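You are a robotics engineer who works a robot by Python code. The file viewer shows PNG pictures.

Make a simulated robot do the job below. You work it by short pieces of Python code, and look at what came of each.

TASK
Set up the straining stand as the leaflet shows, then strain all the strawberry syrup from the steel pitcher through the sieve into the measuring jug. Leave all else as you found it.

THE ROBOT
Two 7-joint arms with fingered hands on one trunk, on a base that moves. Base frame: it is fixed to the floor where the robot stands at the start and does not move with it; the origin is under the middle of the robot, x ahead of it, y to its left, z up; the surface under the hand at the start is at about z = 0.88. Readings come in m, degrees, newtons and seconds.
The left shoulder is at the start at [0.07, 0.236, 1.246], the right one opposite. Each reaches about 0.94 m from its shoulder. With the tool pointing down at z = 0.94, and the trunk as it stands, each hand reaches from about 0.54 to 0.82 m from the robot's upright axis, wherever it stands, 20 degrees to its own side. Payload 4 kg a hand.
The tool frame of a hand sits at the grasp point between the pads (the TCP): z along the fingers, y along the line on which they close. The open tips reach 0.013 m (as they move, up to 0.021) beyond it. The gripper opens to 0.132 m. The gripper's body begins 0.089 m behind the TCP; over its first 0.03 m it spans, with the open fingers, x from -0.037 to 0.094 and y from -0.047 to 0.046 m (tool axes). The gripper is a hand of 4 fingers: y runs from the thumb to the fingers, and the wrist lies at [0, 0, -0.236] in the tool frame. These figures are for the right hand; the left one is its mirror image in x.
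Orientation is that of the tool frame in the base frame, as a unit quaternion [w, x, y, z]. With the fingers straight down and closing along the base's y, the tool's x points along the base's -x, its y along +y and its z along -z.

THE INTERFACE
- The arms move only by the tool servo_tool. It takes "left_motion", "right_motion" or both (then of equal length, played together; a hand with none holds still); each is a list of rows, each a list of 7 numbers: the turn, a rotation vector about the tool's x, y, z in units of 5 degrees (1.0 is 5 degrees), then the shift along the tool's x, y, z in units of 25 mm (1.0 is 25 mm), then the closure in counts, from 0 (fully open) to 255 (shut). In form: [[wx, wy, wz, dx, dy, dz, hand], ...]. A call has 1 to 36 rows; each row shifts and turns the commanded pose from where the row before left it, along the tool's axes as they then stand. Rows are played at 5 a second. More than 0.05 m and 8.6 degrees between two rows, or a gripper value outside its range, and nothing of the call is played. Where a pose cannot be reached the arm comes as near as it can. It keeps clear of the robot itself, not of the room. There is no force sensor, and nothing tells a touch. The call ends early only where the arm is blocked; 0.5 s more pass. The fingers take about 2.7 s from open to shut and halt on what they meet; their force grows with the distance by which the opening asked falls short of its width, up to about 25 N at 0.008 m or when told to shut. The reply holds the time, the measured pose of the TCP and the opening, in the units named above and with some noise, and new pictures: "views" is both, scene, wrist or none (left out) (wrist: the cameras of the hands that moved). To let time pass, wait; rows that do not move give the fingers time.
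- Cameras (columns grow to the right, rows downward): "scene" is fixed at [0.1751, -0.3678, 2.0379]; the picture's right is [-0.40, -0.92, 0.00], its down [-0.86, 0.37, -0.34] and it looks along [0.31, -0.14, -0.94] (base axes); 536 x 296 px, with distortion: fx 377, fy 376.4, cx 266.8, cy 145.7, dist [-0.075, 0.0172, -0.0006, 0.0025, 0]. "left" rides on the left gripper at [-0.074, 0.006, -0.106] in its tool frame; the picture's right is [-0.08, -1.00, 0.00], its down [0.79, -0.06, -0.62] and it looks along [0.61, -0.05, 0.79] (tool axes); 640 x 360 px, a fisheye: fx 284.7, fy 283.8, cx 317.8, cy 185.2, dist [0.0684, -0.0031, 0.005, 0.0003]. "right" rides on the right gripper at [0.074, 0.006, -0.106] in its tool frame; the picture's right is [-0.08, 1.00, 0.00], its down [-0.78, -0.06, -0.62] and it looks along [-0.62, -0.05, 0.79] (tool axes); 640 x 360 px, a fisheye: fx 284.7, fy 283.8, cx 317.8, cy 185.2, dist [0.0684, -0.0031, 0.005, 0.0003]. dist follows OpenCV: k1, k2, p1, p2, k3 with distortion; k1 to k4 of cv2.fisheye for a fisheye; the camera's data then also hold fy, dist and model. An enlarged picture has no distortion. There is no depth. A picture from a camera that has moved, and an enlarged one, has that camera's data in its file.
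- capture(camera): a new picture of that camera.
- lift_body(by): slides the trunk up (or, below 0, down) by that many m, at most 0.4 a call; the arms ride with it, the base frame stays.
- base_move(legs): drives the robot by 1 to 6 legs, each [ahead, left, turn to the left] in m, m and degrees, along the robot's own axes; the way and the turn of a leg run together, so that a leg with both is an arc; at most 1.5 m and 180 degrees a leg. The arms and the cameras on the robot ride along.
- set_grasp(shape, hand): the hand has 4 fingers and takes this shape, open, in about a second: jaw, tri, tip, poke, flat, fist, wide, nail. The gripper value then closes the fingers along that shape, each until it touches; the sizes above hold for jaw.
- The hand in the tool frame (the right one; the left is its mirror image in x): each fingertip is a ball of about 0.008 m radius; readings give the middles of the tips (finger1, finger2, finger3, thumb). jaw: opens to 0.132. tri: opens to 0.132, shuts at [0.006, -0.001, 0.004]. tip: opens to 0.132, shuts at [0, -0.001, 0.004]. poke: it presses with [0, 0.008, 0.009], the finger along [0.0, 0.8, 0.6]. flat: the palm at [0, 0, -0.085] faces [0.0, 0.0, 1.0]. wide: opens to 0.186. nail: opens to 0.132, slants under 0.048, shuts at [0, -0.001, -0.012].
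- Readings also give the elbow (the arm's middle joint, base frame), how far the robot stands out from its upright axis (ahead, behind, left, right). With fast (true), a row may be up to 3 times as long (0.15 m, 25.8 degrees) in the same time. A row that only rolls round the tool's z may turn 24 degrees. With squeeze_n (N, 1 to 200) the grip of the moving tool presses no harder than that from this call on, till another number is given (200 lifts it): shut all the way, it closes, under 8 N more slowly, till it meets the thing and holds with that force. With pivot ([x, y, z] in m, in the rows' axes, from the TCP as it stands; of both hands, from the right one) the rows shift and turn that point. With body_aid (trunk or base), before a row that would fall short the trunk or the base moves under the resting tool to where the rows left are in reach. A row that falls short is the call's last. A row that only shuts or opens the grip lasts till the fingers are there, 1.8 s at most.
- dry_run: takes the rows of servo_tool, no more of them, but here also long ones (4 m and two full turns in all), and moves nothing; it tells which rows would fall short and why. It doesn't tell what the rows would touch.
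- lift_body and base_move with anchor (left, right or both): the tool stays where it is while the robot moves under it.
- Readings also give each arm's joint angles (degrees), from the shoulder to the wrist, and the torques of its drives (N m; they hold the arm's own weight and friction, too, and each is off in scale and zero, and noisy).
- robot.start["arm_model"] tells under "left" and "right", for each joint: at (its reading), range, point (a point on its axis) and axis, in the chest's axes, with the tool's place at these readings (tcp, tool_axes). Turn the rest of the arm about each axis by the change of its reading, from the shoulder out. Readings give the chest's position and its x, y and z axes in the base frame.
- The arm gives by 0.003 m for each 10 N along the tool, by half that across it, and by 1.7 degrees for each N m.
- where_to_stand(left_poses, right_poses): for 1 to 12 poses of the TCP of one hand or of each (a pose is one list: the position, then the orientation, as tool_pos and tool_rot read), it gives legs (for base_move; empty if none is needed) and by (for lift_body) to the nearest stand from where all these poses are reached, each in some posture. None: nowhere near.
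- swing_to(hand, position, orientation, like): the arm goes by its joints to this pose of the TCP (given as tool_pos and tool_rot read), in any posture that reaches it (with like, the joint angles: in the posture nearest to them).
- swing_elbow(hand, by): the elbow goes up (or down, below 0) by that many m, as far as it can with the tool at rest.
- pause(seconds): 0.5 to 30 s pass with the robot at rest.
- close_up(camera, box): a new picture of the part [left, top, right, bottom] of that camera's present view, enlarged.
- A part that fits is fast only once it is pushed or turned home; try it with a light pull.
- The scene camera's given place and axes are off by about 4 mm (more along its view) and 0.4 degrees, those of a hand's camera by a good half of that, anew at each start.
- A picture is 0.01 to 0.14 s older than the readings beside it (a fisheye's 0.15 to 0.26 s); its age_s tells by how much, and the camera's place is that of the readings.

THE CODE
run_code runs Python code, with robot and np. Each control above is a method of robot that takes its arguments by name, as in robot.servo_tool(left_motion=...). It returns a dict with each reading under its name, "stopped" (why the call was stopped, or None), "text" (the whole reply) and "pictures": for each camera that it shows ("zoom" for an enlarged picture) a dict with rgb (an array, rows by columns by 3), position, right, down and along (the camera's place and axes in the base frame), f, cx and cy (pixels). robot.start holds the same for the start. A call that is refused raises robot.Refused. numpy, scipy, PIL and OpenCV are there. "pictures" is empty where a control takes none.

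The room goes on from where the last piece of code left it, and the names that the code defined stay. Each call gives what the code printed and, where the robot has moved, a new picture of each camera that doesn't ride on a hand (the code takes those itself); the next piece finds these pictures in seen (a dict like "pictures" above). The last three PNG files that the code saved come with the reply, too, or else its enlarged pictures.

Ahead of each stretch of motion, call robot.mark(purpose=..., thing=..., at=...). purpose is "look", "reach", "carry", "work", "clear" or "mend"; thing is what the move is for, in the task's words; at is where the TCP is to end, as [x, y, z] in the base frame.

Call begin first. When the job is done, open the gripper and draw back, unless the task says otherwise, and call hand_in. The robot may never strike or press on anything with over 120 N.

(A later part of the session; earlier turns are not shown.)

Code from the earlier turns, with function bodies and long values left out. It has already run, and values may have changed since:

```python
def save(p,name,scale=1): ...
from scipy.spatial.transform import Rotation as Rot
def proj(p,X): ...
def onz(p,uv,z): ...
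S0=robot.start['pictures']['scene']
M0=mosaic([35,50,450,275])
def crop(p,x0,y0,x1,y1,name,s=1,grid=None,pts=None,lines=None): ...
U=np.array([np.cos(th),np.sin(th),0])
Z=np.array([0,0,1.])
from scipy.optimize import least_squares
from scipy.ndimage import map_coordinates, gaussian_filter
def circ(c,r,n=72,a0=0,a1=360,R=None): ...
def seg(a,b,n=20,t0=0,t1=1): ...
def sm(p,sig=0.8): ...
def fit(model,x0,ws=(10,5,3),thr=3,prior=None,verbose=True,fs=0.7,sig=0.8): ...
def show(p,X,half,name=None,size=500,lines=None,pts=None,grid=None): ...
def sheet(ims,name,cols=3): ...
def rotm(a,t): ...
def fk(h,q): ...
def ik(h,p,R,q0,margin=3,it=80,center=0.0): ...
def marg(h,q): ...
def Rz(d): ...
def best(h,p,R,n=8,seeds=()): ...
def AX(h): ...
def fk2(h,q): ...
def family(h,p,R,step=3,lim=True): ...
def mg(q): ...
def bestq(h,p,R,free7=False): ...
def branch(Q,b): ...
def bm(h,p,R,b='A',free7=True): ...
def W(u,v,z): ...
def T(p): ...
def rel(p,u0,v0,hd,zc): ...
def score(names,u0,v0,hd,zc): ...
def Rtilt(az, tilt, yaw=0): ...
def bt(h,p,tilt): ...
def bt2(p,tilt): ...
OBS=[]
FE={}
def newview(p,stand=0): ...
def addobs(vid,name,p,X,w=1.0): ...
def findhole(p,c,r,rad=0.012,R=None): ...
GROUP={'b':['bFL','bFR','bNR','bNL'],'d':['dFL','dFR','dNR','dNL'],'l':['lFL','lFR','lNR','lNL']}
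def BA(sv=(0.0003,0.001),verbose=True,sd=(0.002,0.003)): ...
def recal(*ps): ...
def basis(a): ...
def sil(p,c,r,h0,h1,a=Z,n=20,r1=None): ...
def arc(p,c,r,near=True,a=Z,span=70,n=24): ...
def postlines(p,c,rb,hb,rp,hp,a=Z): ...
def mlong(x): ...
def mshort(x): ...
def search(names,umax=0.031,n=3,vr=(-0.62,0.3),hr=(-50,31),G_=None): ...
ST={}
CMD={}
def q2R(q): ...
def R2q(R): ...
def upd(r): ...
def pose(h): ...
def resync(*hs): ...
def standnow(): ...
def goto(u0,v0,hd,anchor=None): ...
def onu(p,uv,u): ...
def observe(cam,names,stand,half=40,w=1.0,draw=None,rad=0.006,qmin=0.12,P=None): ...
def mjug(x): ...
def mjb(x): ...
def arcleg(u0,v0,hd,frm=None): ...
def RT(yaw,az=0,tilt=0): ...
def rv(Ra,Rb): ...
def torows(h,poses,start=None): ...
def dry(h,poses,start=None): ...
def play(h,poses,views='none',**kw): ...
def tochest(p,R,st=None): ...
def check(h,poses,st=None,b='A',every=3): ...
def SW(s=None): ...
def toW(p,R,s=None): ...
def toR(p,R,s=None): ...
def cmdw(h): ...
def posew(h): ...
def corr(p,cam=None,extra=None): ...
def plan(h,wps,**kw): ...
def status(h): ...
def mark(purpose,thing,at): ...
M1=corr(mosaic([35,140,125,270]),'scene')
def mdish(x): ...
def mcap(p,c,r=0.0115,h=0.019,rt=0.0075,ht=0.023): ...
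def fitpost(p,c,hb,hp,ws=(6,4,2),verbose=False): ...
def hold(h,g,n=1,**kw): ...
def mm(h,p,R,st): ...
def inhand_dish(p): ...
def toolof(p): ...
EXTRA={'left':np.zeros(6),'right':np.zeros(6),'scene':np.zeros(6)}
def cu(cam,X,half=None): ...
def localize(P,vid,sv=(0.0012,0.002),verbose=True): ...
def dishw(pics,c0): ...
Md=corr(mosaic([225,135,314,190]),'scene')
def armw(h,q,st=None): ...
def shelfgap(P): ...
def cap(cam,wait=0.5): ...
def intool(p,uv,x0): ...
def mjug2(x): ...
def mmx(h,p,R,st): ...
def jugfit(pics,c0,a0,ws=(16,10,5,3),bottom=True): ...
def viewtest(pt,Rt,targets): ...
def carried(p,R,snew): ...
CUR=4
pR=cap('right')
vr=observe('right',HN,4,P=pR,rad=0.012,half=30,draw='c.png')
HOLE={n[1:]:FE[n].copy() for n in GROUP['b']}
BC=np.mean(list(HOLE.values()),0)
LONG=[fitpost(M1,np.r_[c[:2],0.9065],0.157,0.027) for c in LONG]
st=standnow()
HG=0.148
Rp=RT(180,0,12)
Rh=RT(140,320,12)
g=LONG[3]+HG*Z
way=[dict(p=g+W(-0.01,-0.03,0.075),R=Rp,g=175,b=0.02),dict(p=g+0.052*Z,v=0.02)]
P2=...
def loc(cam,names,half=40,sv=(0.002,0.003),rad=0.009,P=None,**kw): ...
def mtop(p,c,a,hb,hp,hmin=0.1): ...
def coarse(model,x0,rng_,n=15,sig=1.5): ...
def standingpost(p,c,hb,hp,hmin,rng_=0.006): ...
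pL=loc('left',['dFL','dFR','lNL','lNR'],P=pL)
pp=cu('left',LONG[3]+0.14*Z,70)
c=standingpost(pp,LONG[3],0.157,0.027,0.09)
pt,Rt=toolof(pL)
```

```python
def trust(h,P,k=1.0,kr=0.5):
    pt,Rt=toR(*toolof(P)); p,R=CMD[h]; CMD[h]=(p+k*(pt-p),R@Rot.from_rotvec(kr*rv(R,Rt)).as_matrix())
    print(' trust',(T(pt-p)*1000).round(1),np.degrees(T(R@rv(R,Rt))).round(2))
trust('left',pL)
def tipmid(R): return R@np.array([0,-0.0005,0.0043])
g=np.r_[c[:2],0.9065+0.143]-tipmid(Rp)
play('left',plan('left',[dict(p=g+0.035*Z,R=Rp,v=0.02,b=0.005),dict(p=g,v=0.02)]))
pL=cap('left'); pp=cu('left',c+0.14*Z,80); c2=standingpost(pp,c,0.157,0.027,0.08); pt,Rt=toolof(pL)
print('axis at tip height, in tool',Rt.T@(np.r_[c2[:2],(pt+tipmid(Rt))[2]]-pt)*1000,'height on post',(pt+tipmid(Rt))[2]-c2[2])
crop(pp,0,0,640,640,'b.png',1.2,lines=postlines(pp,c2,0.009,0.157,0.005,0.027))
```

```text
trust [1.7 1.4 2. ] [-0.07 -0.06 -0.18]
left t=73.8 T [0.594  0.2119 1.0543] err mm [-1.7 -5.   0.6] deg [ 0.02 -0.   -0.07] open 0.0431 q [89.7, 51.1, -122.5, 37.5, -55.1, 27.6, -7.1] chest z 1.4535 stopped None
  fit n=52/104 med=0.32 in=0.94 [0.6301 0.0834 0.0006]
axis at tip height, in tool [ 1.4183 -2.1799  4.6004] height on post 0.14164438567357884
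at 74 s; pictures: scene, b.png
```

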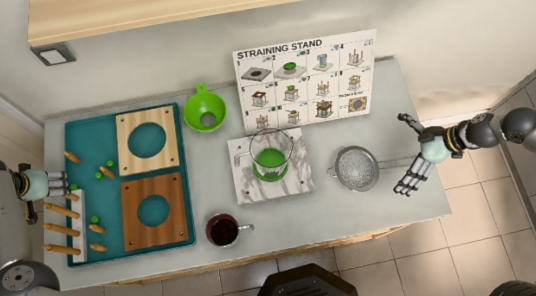

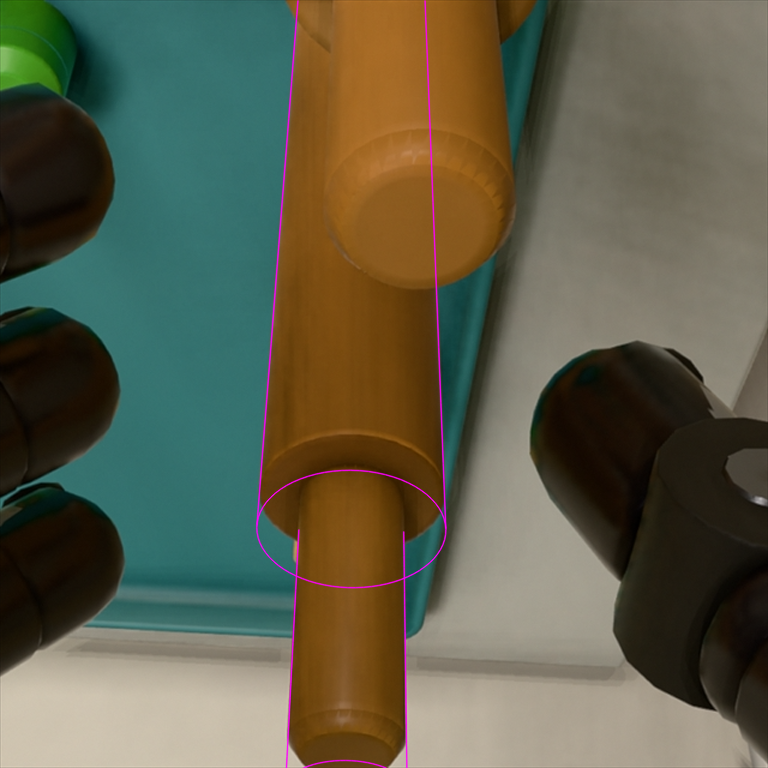

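```python
pp=cu('left',c+0.155*Z,95)
def mtop(p,c,a,hb,hp,hmin=0.1):
    a=a/np.linalg.norm(a)
    return [(p,s) for s in sil(p,c,0.009,hmin,hb-0.002,a)]+[(p,s) for s in sil(p,c,0.005,hb+0.012,hb+hp-0.003,a,n=10)]+[(p,arc(p,c+(hb-0.0002)*a,0.0089,True,a,115,40)),(p,arc(p,c+hb*a,0.005,True,a,70,16)),(p,arc(p,c+(hb+hp-0.0002)*a,0.004,False,a,50,16))]
c0=onz(pp,proj(pp,c2+0.157*Z)[0],c[2]+0.157)
def standingpost(p,c,hb,hp,hmin,rng_=0.008,sz=0.002):
    m=lambda x:mtop(p,np.array([x[0],x[1],c[2]+x[2]]),Z,hb,hp,hmin)
    x=coarse(m,[c[0],c[1],0],rng_,int(rng_/0.0004)|1); x=fit(m,x,(8,5,3,2),thr=1.0,prior=lambda x:[x[2]/sz])
    return np.array([x[0],x[1],c[2]+x[2]])
c2=standingpost(pp,c,0.157,0.027,0.11); pt,Rt=toolof(pL)
print('axis at tip height, in tool',Rt.T@(np.r_[c2[:2],(pt+tipmid(Rt))[2]]-pt)*1000,'height on post',(pt+tipmid(Rt))[2]-c2[2])
crop(pp,0,0,640,640,'b.png',1.5,lines=[m[1] for m in mtop(pp,c2,Z,0.157,0.027,0.11)])
```

```text
fit n=100/132 med=0.60 in=0.74 [ 0.6287  0.0836 -0.0017]
axis at tip height, in tool [ 0.0209 -2.072   4.3014] height on post 0.14395640256501252
at 74 s; pictures: b.png
```

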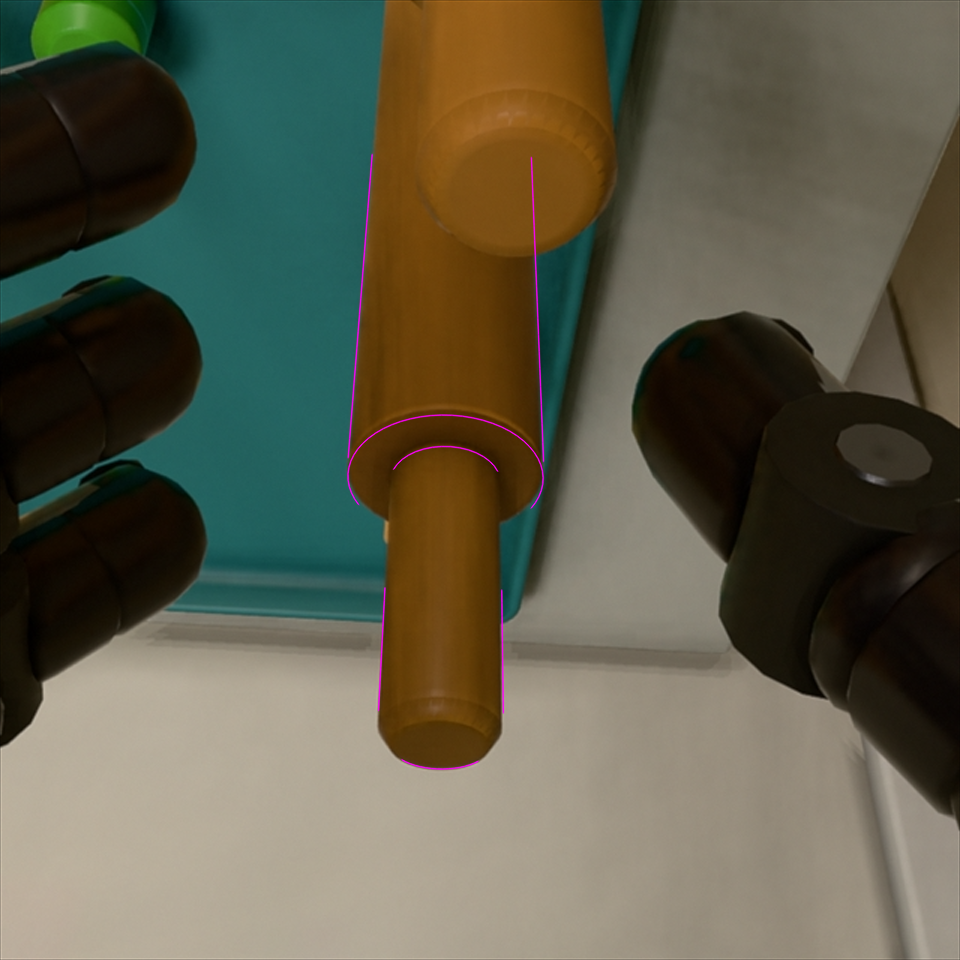

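```python
def sph(p,c,r,toward,span=60,n=20):
    d=c-p['position']; D=np.linalg.norm(d); e=d/D; u_=toward-e*(toward@e); u_/=np.linalg.norm(u_); w_=np.cross(e,u_)
    t=np.radians(np.linspace(-span,span,n))[:,None]; return c-e*r*r/D+r*np.sqrt(1-(r/D)**2)*(np.cos(t)*u_+np.sin(t)*w_)
tips=np.array(ST['left_fingertips'])
def mt(x):
    return [(pp,sph(pp,pt+Rt@(t+x[:3]),x[3],Rt@np.array([0,-np.sign(t[1]),0.6]),55)) for t in tips]
x=fit(mt,[0,0,0,0.008],(16,10,6,3),thr=1.5); TIPOFF=x.copy()
crop(pp,0,0,640,640,'b.png',1.5,lines=[m[1] for m in mt(x)])
```

```text
fit n=60/80 med=0.81 in=0.58 [0.001  0.0012 0.0001 0.0084]
at 74 s; pictures: b.png
```

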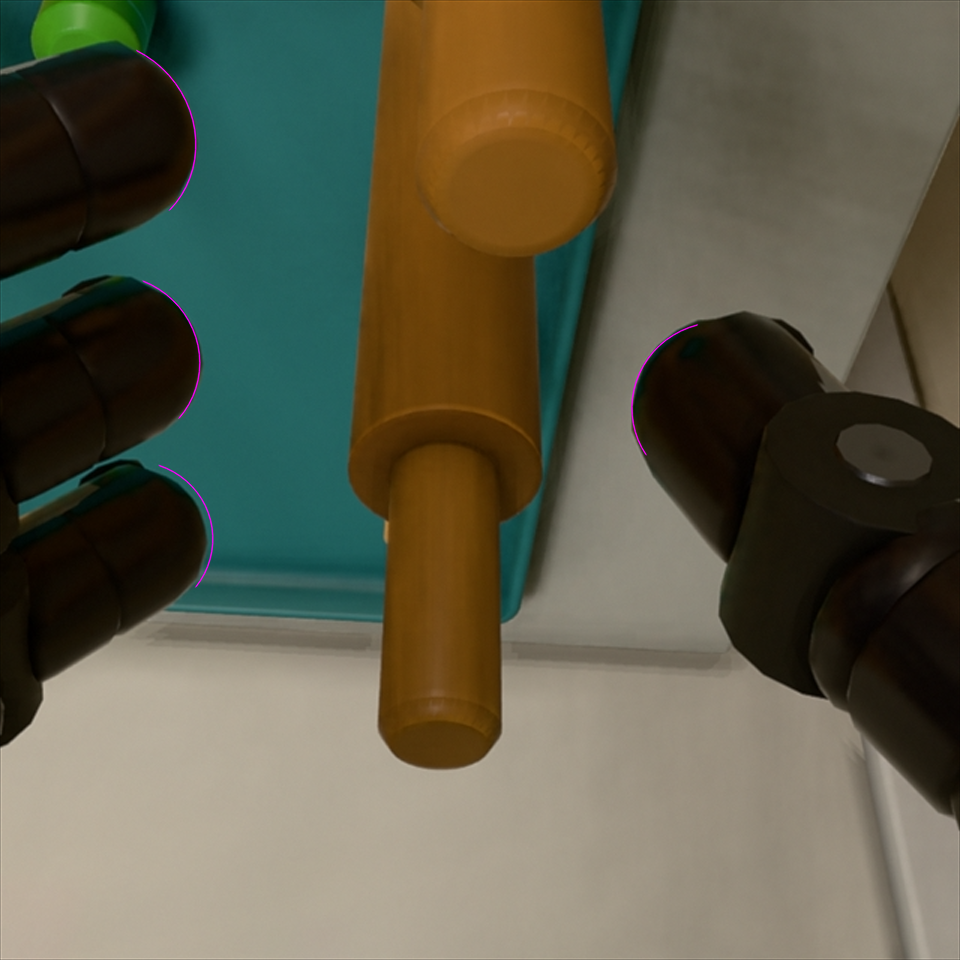

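```python
TIPM=np.array([0.001,0.0007,0.0044])
def tipmid(R): return R@TIPM
dd=np.r_[(c2-pt-tipmid(Rt))[:2],0]; print(T(dd))
p,R=CMD['left']
play('left',[(p+dd*0.6,R,185),(p+dd,R,200),(p+dd,R,255)],squeeze_n=200); print(ST['left_fingertips'])
pL=cap('left'); pp=cu('left',c2+0.155*Z,95); save(pp,'a.png',1.2)
mark('carry','long post',HOLE['FR']+0.139*Z)
play('left',plan('left',[dict(d=0.02*Z,v=0.008,b=0.005),dict(d=0.025*Z,v=0.015)])); print(ST['left_fingertips'],ST['left_joint torques'])
pL=cap('left'); save(pL,'b.png',1.5)
pR=cap('right'); pq=cu('right',c2+0.1*Z,45); save(pq,'c.png',1.2)
```

```text
[-0.001   0.0028  0.    ]
left t=75.8 T [0.5945 0.215  1.0542] err mm [-0.2 -4.7  0.5] deg [ 0.02 -0.   -0.07] open 0.0101 q [89.5, 50.7, -122.9, 36.3, -55.0, 28.4, -7.5] chest z 1.4535 stopped None
[[-0.0234, 0.0082, 0.0055], [0.0002, 0.015, 0.0059], [0.023, 0.0077, 0.0059], [-0.0001, -0.0194, 0.0044]]
left t=77.7 T [0.5944 0.2156 1.0984] err mm [-0.3 -4.1 -0.3] deg [ 0.03 -0.   -0.19] open 0.0043 q [95.7, 52.4, -123.3, 39.1, -60.5, 26.9, -9.4] chest z 1.4535 stopped None
[[-0.0228, -0.0063, -0.0008], [0.0004, 0.0187, 0.0085], [0.0225, -0.0065, 0.0001], [-0.0004, -0.0093, 0.0006]] [25.08, -0.78, 4.63, -1.94, 0.4, -0.2, 0.0]
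at 78 s; pictures: scene, a.png, b.png, c.png
```

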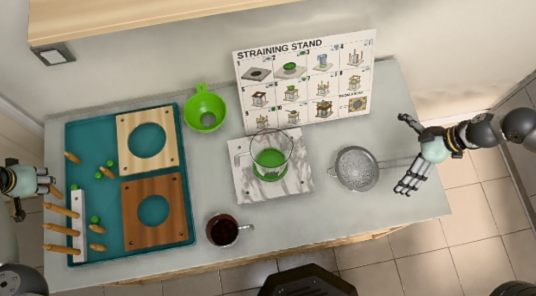

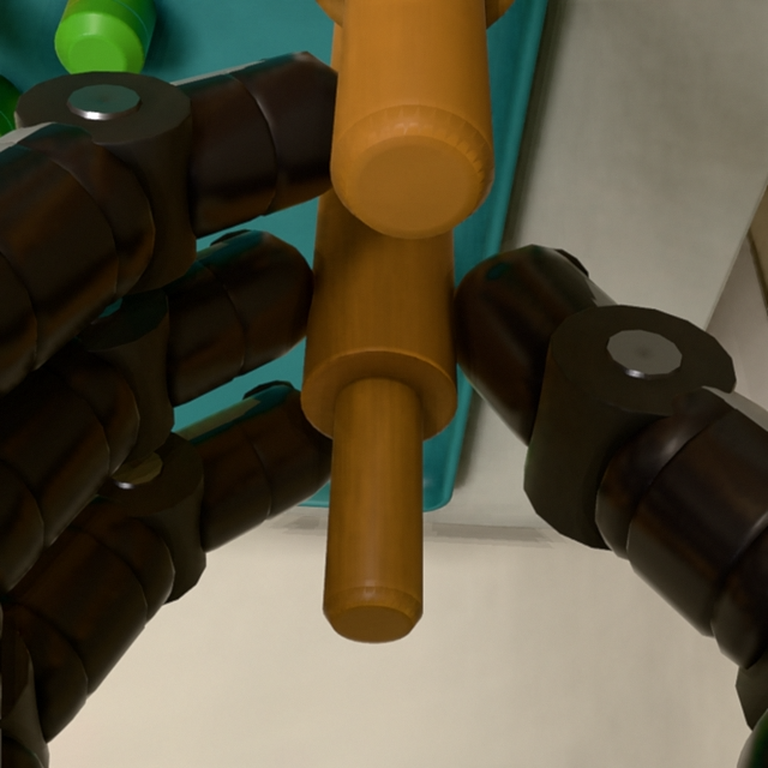

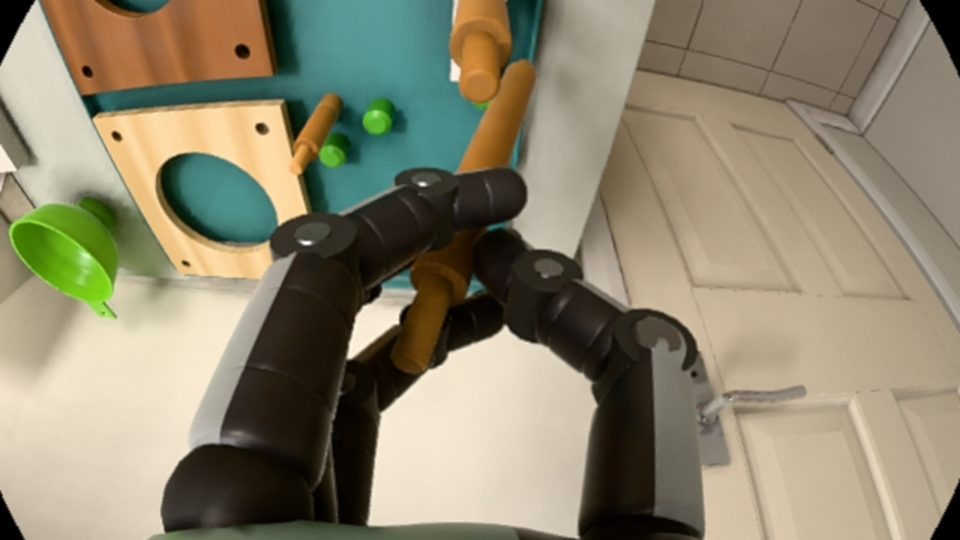

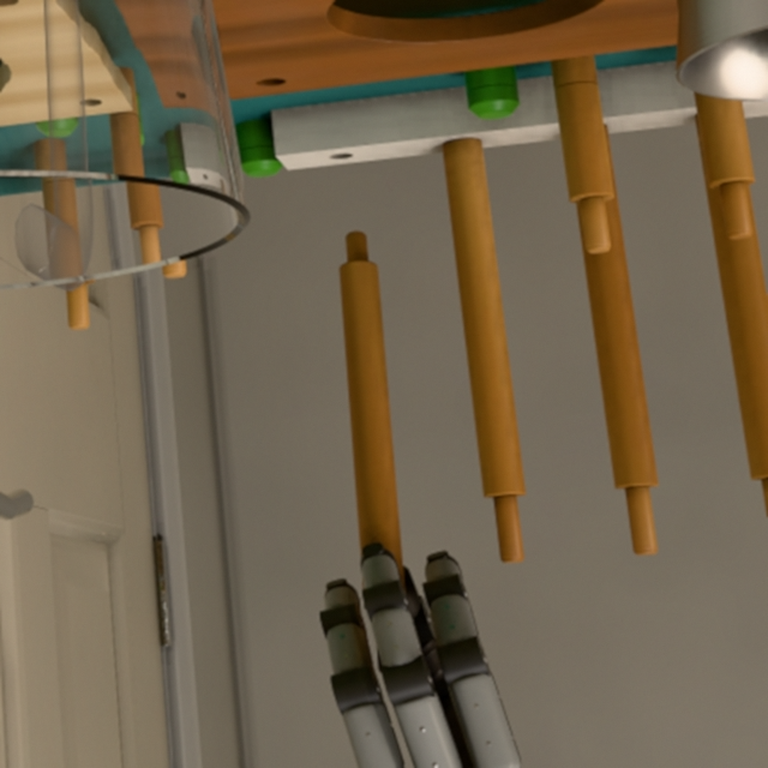

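```python
hold('left',255,2,squeeze_n=11); print(ST['left_fingertips'])
pL=cap('left'); pt,Rt=toolof(pL)
ph=cu('left',pt+Rt@np.array([-0.01,0,0.03]),160); pq=cu('right',c2+0.1*Z,45)
sheet([crop(ph,0,0,640,640,None,1,50),crop(pq,0,0,640,640,None,1,50)],'a.png',2)
```

```text
left t=78.6 T [0.5942 0.2155 1.0983] err mm [-0.5 -4.2 -0.4] deg [ 0.02 -0.   -0.07] open 0.0033 q [95.7, 52.4, -123.3, 39.1, -60.5, 26.9, -9.4] chest z 1.4535 stopped None
[[-0.0226, -0.0033, 0.0019], [-0.0002, 0.0174, 0.0078], [0.0227, -0.0015, 0.002], [0.0, -0.0129, 0.0024]]
at 79 s; pictures: scene, a.png
```

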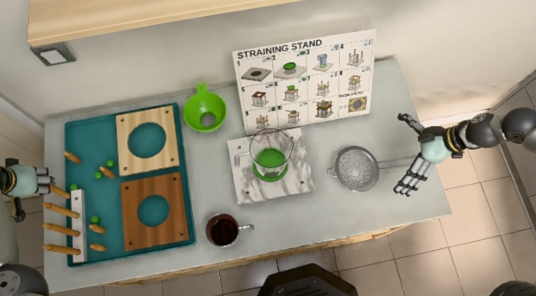

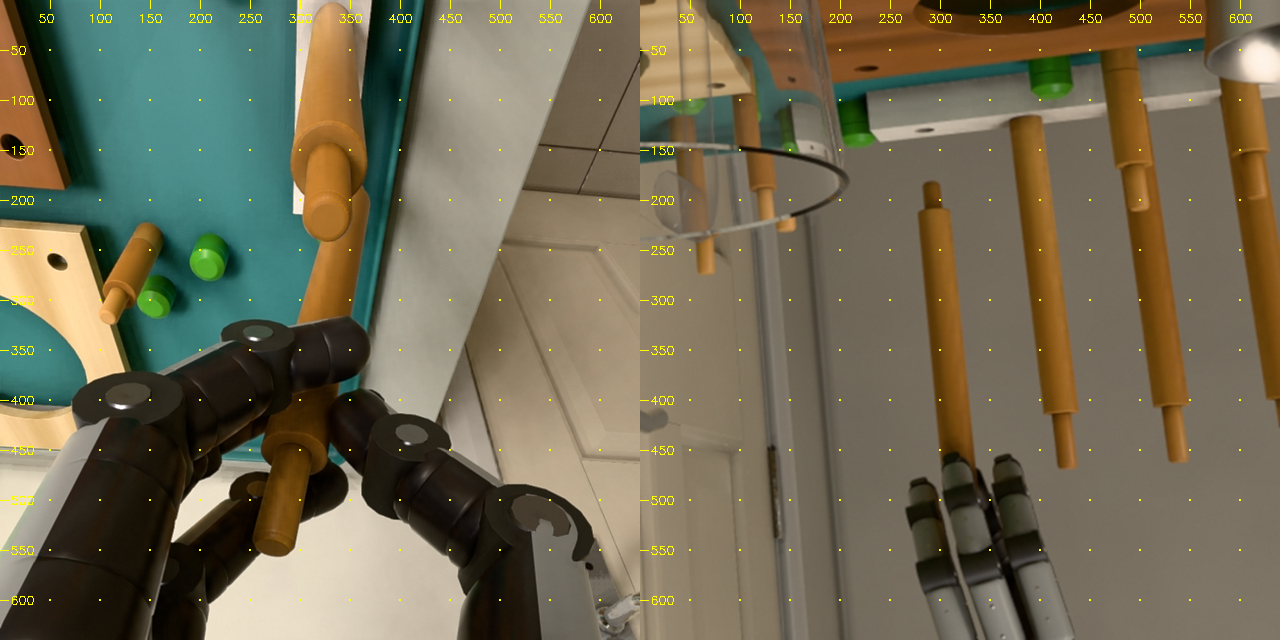

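```python
HB,HP,HL=0.157,0.027,0.0125
def axis(x,a0): 
    B=basis(a0); a=B@np.array([x[0],x[1],1]); return a/np.linalg.norm(a)
def mheld(p,c,a,hb=HB,hp=HP,span=(0.003,0.095),low=True):
    m=[(p,s) for s in sil(p,c,0.009,span[0],span[1],a,n=30)]+[(p,s) for s in sil(p,c,0.005,hb+0.011,hb+hp-0.003,a,n=12)]
    m+=[(p,arc(p,c+(hb-0.0002)*a,0.0089,True,a,80,24)),(p,arc(p,c+hb*a,0.005,True,a,70,16)),(p,arc(p,c+(hb+hp-0.0002)*a,0.004,False,a,50,16))]
    if low: m.append((p,arc(p,c+0.0002*a,0.0089,True,a,70,24)))
    return m
def mside(p,c,a,span=(0.003,0.12),peg=True):
    m=[(p,s) for s in sil(p,c,0.009,span[0],span[1],a,n=40)]
    m+=[(p,arc(p,c+0.0002*a,0.0089,True,a,75,24))]
    if peg: m+=[(p,s) for s in sil(p,c,0.005,-HL+0.002,-0.006,a,n=6)]+[(p,arc(p,c-(HL-0.0002)*a,0.004,True,a,50,10))]
    return m
def guess(p,uv_top,uv_sh,uv_low,c0,a0):
    def res(x):
        a=axis(x[3:],a0); c=x[:3]; return np.r_[(proj(p,[c+(HB+HP)*a,c+HB*a,c])-[uv_top,uv_sh,uv_low]).ravel(),((c+0.143*a-c0-0.143*a0)/0.0015)]
    x=least_squares(res,np.r_[c0,0,0],x_scale=1e-3).x; return x[:3],axis(x[3:],a0)
def fitheld(model,c,a,ws=(8,5,3,2),hmid=0.1,sp=0.004):
    f=lambda x:(x[:3]-hmid*axis(x[3:],a),axis(x[3:],a)); m0=c+hmid*a
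    x=fit(lambda x:model(*f(x)),np.r_[m0,0,0],ws,thr=1.2,prior=lambda x:(x[:3]-m0)/sp); return f(x)
c_,a_=guess(ph,(274,546),(293,451),(349,205),pt+tipmid(Rt)-0.143*Z,Z)
c_,a_=fitheld(lambda c,a:mheld(ph,c,a,span=(0.04,0.1),low=False),c_,a_)
print('low',T(c_),'lean',np.degrees(T(a_)[:2]),'in tool',Rt.T@(c_-pt),Rt.T@a_)
INH=(Rt.T@(c_-pt),Rt.T@a_)
sheet([crop(ph,0,0,640,640,None,1,lines=postlines(ph,c_,0.009,HB,0.005,HP,a_)),crop(pq,0,0,640,640,None,1,lines=[m[1] for m in mside(pq,c_,a_)])],'a.png',2)
```

```text
fit n=135/140 med=0.24 in=0.90 [ 0.6281  0.0844  1.0541 -0.0316  0.0068]
low [0.6011 0.2263 0.9549] lean [-2.8835 -6.3641] in tool [-0.0234 -0.0116  0.1411] [ 0.1582  0.1126 -0.981 ]
at 79 s; pictures: a.png
```

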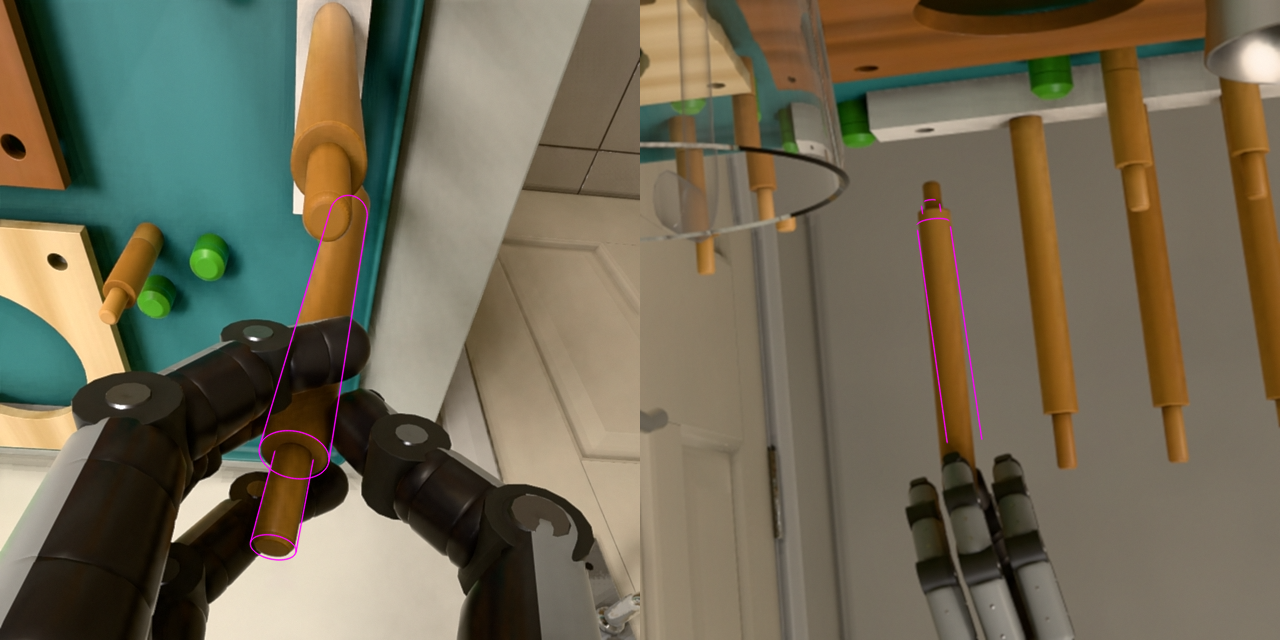

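```python
HL=0.018
def upright(Rnom,ah):
    a=Rnom@ah; ax=np.cross(a,Z); return Rot.from_rotvec(ax/np.linalg.norm(ax)*np.arccos(np.clip(a@Z,-1,1))).as_matrix()@Rnom
ah=Rt.T@(a_+0.03*U); ah/=np.linalg.norm(ah); ch=Rt.T@(c_+0.14*a_-pt)-0.14*ah
Rh=upright(RT(140,320,12),ah); ph_=HOLE['FR']+(HL+0.014)*Z-Rh@ch; print(T(ph_),mmx('left',ph_,Rh,standnow()))
P_=plan('left',[dict(d=0.05*Z,b=0.03,v=0.03),dict(p=W(0.605,0.0,1.15),R=upright(RT(165,345,12),ah),b=0.08),dict(p=W(0.675,-0.24,1.125),R=Rh,b=0.06),dict(p=W(0.69,-0.44,1.115),b=0.03),dict(p=ph_+0.02*Z,v=0.02,b=0.008),dict(p=ph_,v=0.015)]); print(len(P_)); dry('left',P_)
print([(round(m),round(shelfgap(armw('left',qq)[2]),3)) for m,qq in (mm('left',*toW(*t[:2]),standnow()) for t in P_[::3]) if qq is not None])
play('left',P_); print(ST['left_fingertips'])
pR=loc('right',['bFR','bNR','bNL'],half=30)
pL=cap('left'); save(pL,'b.png',1.5); pt,Rt=toolof(pL)
ph=cu('left',pt+Rt@np.array([-0.01,0,0.02]),130); pq=cu('right',HOLE['FR']+0.02*Z,28); pq2=cu('right',HOLE['FR']+0.1*Z,70); pl2=cu('left',HOLE['FR']+0.01*Z,40)
c_,a_=pt+Rt@ch,Rt@ah
sheet([crop(p,0,0,640,640,None,1,50,lines=postlines(p,c_,0.009,HB,0.005,HP,a_)+[circ(HOLE['FR'],0.00515)]) for p in (ph,pl2,pq,pq2)],'a.png',2)
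```

```text
[ 0.671  -0.4771  1.0829] 19.769530146559703
24
every row is in reach
[(21, np.float64(0.189)), (19, np.float64(0.144)), (21, np.float64(0.098)), (22, np.float64(0.071)), (25, np.float64(0.049)), (27, np.float64(0.042)), (26, np.float64(0.045)), (20, np.float64(0.062))]
left t=84.6 T [ 0.6697 -0.4815  1.0841] err mm [-1.3 -4.4  1.2] deg [ 0.16 -0.32  0.14] open 0.0034 q [91.8, -1.8, -108.8, 53.9, -62.9, 15.4, 16.8] chest z 1.4513 stopped None
[[-0.0232, -0.0014, 0.0027], [0.0, 0.016, 0.0062], [0.0225, -0.001, 0.0032], [0.0003, -0.0139, 0.0024]]
  bFR [-0.8 -1.8] 0.0103 0.19 ok
  bNR [-1.1 -1.6] 0.0103 0.48 ok
  bNL [-0.9 -1. ] 0.0102 0.46 ok
 loc right 3 [-0.2  0.5  2.3  0.   0.1 -0.7] cost 1.8
at 85 s; pictures: scene, b.png, a.png
```

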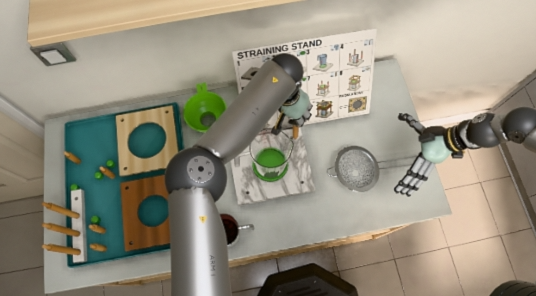

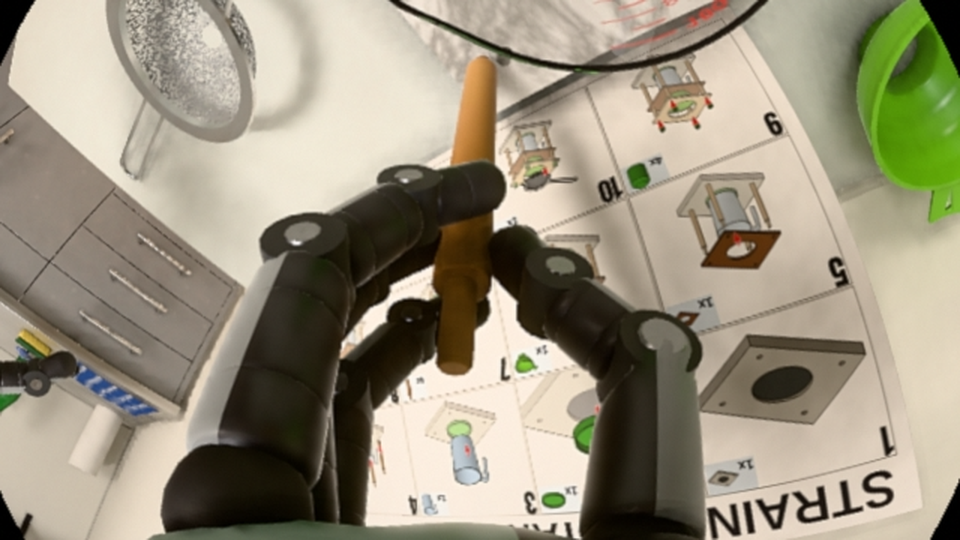

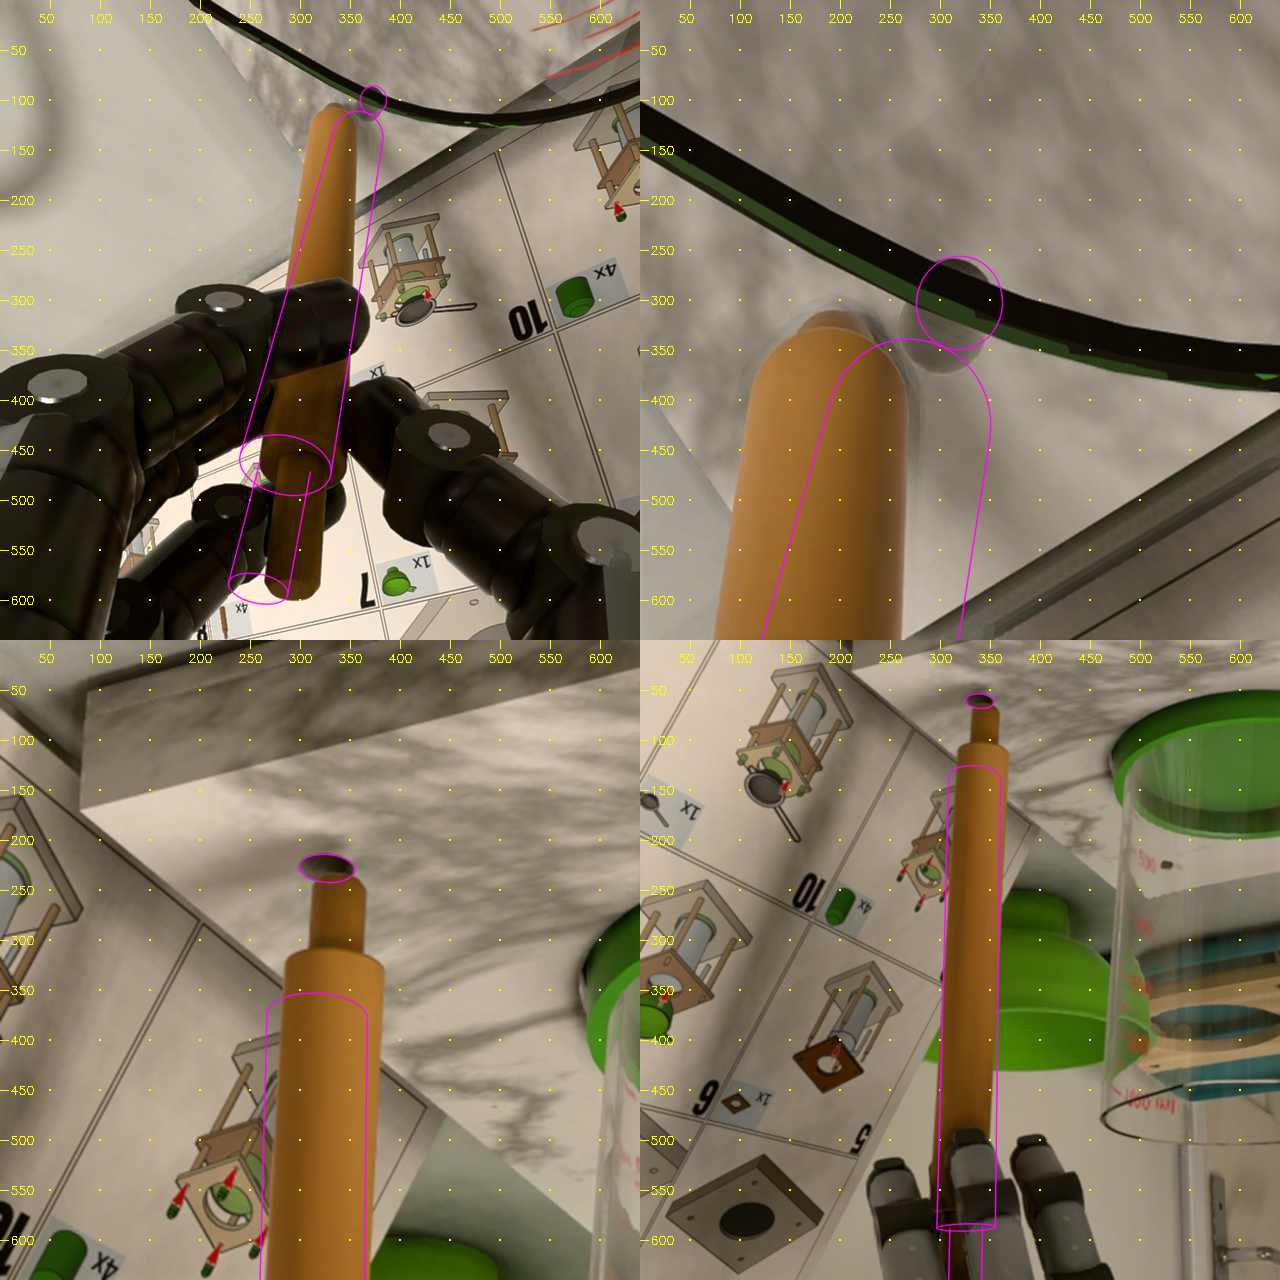

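```python
ZB=BC[2]
EU=((HOLE['FL']+HOLE['FR'])-(HOLE['NL']+HOLE['NR'])); EV=((HOLE['FL']+HOLE['NL'])-(HOLE['FR']+HOLE['NR'])); EU/=np.linalg.norm(EU); EV/=np.linalg.norm(EV)
def rect(hu,hv,z=0,c=None):
    c=BC if c is None else c; return [c+su*hu*EU+sv_*hv*EV+z*Z for su,sv_ in ((1,1),(1,-1),(-1,-1),(-1,1))]
def mb(x):
    K=rect(x[0],x[1]); return [(M0,seg(K[i],K[(i+1)%4],30,0.05,0.95)) for i in (0,1,3)]
x=fit(mb,[0.106,0.12],(8,5,3)); BH=x.copy(); BK=rect(*BH)
def Gm(g,p0):
    Rg=Rot.from_rotvec(g[3:]).as_matrix(); return lambda X:(np.asarray(X)-p0)@Rg.T+p0+g[:3]
def joint(mleft,mright,sleft,c,a,p0,ws=(8,5,3,2),hmid=0.08,g0=None,sg=(0.003,0.003),sp=0.01):
    """part pose (c,a) in the true world; G maps the true world to the world as the left camera's data tell it"""
    m0=c+hmid*a; g0=np.zeros(6) if g0 is None else g0
    def parts(x): aa=axis(x[3:5],a); return x[:3]-hmid*aa,aa,Gm(x[5:],p0),Rot.from_rotvec(x[8:]).as_matrix()
    def model(x):
        cc,aa,G,Rg=parts(x); return mleft(G(cc),Rg@aa)+mright(cc,aa)+[(m[0],G(m[1]))+tuple(m[2:]) for m in sleft]
    x=fit(model,np.r_[m0,0,0,g0],ws,thr=1.2,prior=lambda x:np.r_[(x[:3]-m0)/sp,x[5:8]/sg[0],x[8:]/sg[1]],verbose=True)
    cc,aa,G,Rg=parts(x); return cc,aa,x[5:],model(x)
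def draw(model,pics,name,cols=2,s=1):
    sheet([crop(p,0,0,p['rgb'].shape[1],p['rgb'].shape[0],None,s,lines=[m[1] for m in model if m[0] is p]) for p in pics],name,cols)
def truetool(P,g):
    pt,Rt=toolof(P); Rg=Rot.from_rotvec(g[3:]).as_matrix(); p0=P['position']; return Rg.T@(pt-p0-g[:3])+p0,Rg.T@Rt
H=HOLE['FR']
# start values from the pictures
g0=np.r_[onz(pl2,(303,327),ZB)-H,0,0,0]; print(T(g0[:3]))
def r0(x):
    a=axis(x[3:],Z); c=x[:3]; cl=c+g0[:3]
    return np.r_[(proj(ph,[cl+(HB+HP)*a,cl+HB*a])-[(293,586),(303,465)]).ravel(),proj(pl2,cl)[0]-(186,410),(proj(pq,c)[0]-(335,327)),proj(pq2,c+0.12*a)[0,0]-325]
x=least_squares(r0,np.r_[c_,0,0],x_scale=1e-3).x; c_,a_=x[:3],axis(x[3:],Z)
sl=[(pl2,arc(pl2,H,0.00515,False,span=75,n=30)),(pl2,seg(BK[0],BK[1],40,0.72,0.85)),(ph,seg(BK[0],BK[1],40,0.55,0.85)),(ph,seg(BK[1],BK[2],40,0.03,0.3))]
ml=lambda c,a:mheld(ph,c,a,span=(0.003,0.09),low=False)+[(pl2,s) for s in sil(pl2,c,0.009,0.002,0.045,a,n=24)]+[(pl2,arc(pl2,c+0.0002*a,0.0089,True,a,75,30))]
mr=lambda c,a:mside(pq,c,a,(0.003,0.055))+[(pq2,s) for s in sil(pq2,c,0.009,0.04,0.125,a,n=30)]
c_,a_,g_,md=joint(ml,mr,sl,c_,a_,pL['position'],g0=g0,ws=(10,6,4,2))
print('tip-hole',T(c_-HL*a_-H)*1000,'lean',np.degrees(T(a_)[:2]))
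draw(md,(ph,pl2,pq,pq2),'a.png')
```

```text
fit n=88/90 med=0.10 in=0.97 [0.1052 0.1201]
[ 0.0012 -0.003   0.    ]
  fit n=470/554 med=0.26 in=0.84 [ 0.5476 -0.6156  1.0142 -0.0113 -0.0017  0.0026 -0.0032  0.0009 -0.      0.0082  0.0013]
tip-hole [-8.0515 -9.2969  8.9634] lean [3.3342 2.0753]
at 85 s; pictures: a.png
```

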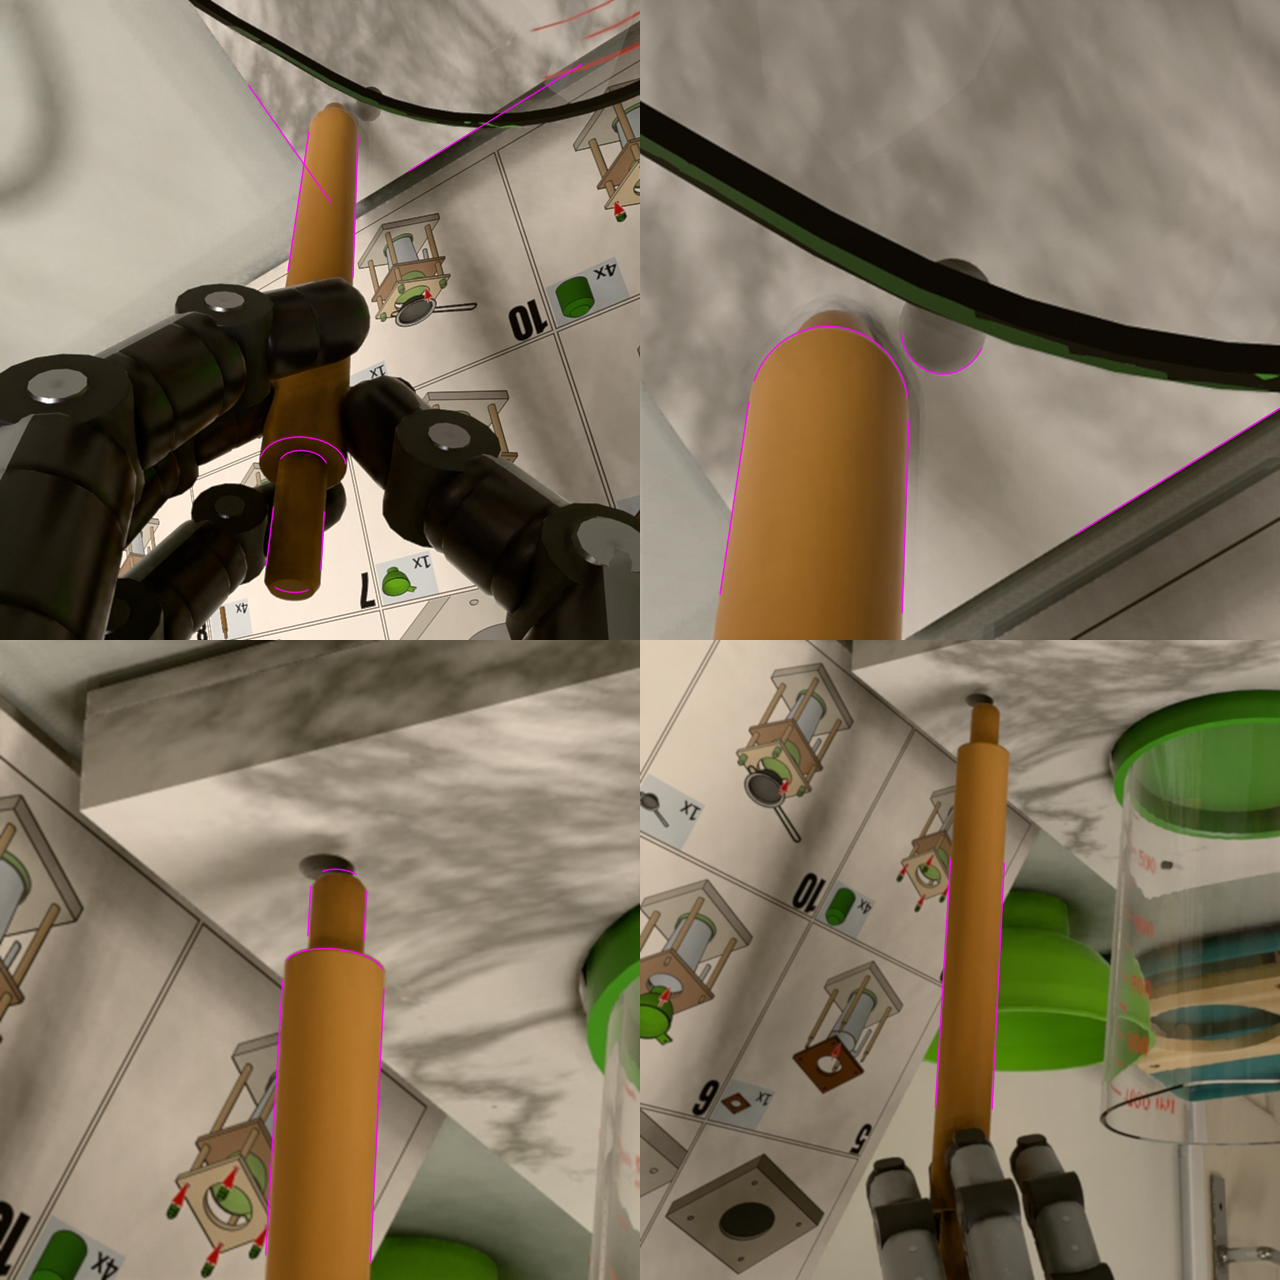

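```python
HL=0.017
def align(h,c,a,ptrue,target,ramp=1.5,v=0.008,rot=1.0):
    """turn the held part upright and bring its point c to target; relative move, so reading noise drops out"""
    ax=np.cross(a,Z); s=np.linalg.norm(ax); Rr=Rot.from_rotvec(rot*ax/max(s,1e-9)*np.arcsin(s)).as_matrix()
    pn=target+Rr@(ptrue-c); p,R=cmdw(h)
    return dict(p=p+(pn-ptrue),R=Rr@R,v=v,w=2.5)
ptt,Rtt=truetool(pL,g_)
play('left',plan('left',[align('left',c_,a_,ptt,H+(HL+0.004)*Z)]))
def measure_long(H,n,c,a,sl_fn,low_h=0.02,ws=(10,6,4,2),g0=None,name='a.png',peg=True):
    global pL,pR,ph,pl2,pq,pq2
    pL=cap('left'); pR=cap('right',0); EXTRA['right']=REXTRA.copy(); pR['extra']=REXTRA.copy(); corr(pR)
    pt,Rt=toolof(pL)
    ph=cu('left',pt+Rt@np.array([-0.01,0,0.02]),130); pq=cu('right',H+0.018*Z,28); pq2=cu('right',H+0.09*Z,70); pl2=cu('left',H+0.01*Z,45)
    ml=lambda c,a:mheld(ph,c,a,span=(0.003,0.09),low=False)[:-1]+[(pl2,s) for s in sil(pl2,c,0.009,0.002,0.045,a,n=24)]+[(pl2,arc(pl2,c+0.0002*a,0.0089,True,a,75,30))]
    mr=lambda c,a:mside(pq,c,a,(0.003,0.055),peg)+[(pq2,s) for s in sil(pq2,c,0.009,0.04,0.125,a,n=30)]
    # the post's place in the left picture is known from the last look: that gives the start value of G
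    pin=pt+Rt@INH[0]; g0=np.r_[pin-c,0,0,0]
    c,a,g,md=joint(ml,mr,sl_fn(),c,a,pL['position'],g0=g0,ws=ws)
    print('tip-hole',(T(c-HL*a-H)*1000).round(2),'lean',np.degrees(T(a)[:2]).round(2),'shoulder above',round((c[2]-H[2])*1000,2))
    draw(md,(ph,pl2,pq,pq2),name); return c,a,g
REXTRA=EXTRA['right'].copy(); RNOM=pR['nomp'].copy()
INH=(Rtt.T@(c_-ptt),Rtt.T@a_)
slFR=lambda:[(pl2,seg(BK[0],BK[1],40,0.72,0.85)),(ph,seg(BK[0],BK[1],40,0.7,0.85)),(ph,seg(BK[1],BK[2],40,0.1,0.3)),(pl2,seg(BK[1],BK[2],40,0.1,0.25))]
c_,a_,g_=measure_long(H,'FR',H+(HL+0.004)*Z,Z,slFR); print(pR['nomp']-RNOM)
```

```text
left t=85.5 T [ 0.6681 -0.4786  1.0785] err mm [-1.3 -4.8  1.1] deg [-0.04  0.07  0.26] open 0.0034 q [91.7, -0.6, -108.8, 58.3, -61.9, 10.2, 18.8] chest z 1.4513 stopped None
  fit n=385/548 med=0.31 in=0.83 [ 0.551  -0.6112  1.0076  0.0184  0.0107 -0.0003 -0.0027 -0.0006 -0.0002 -0.0075  0.0114]
tip-hole [-1.52 -2.09  3.13] lean [0.9  0.82] shoulder above 20.12
[-0.0001 -0.0001 -0.0003]
at 86 s; pictures: scene, a.png
```

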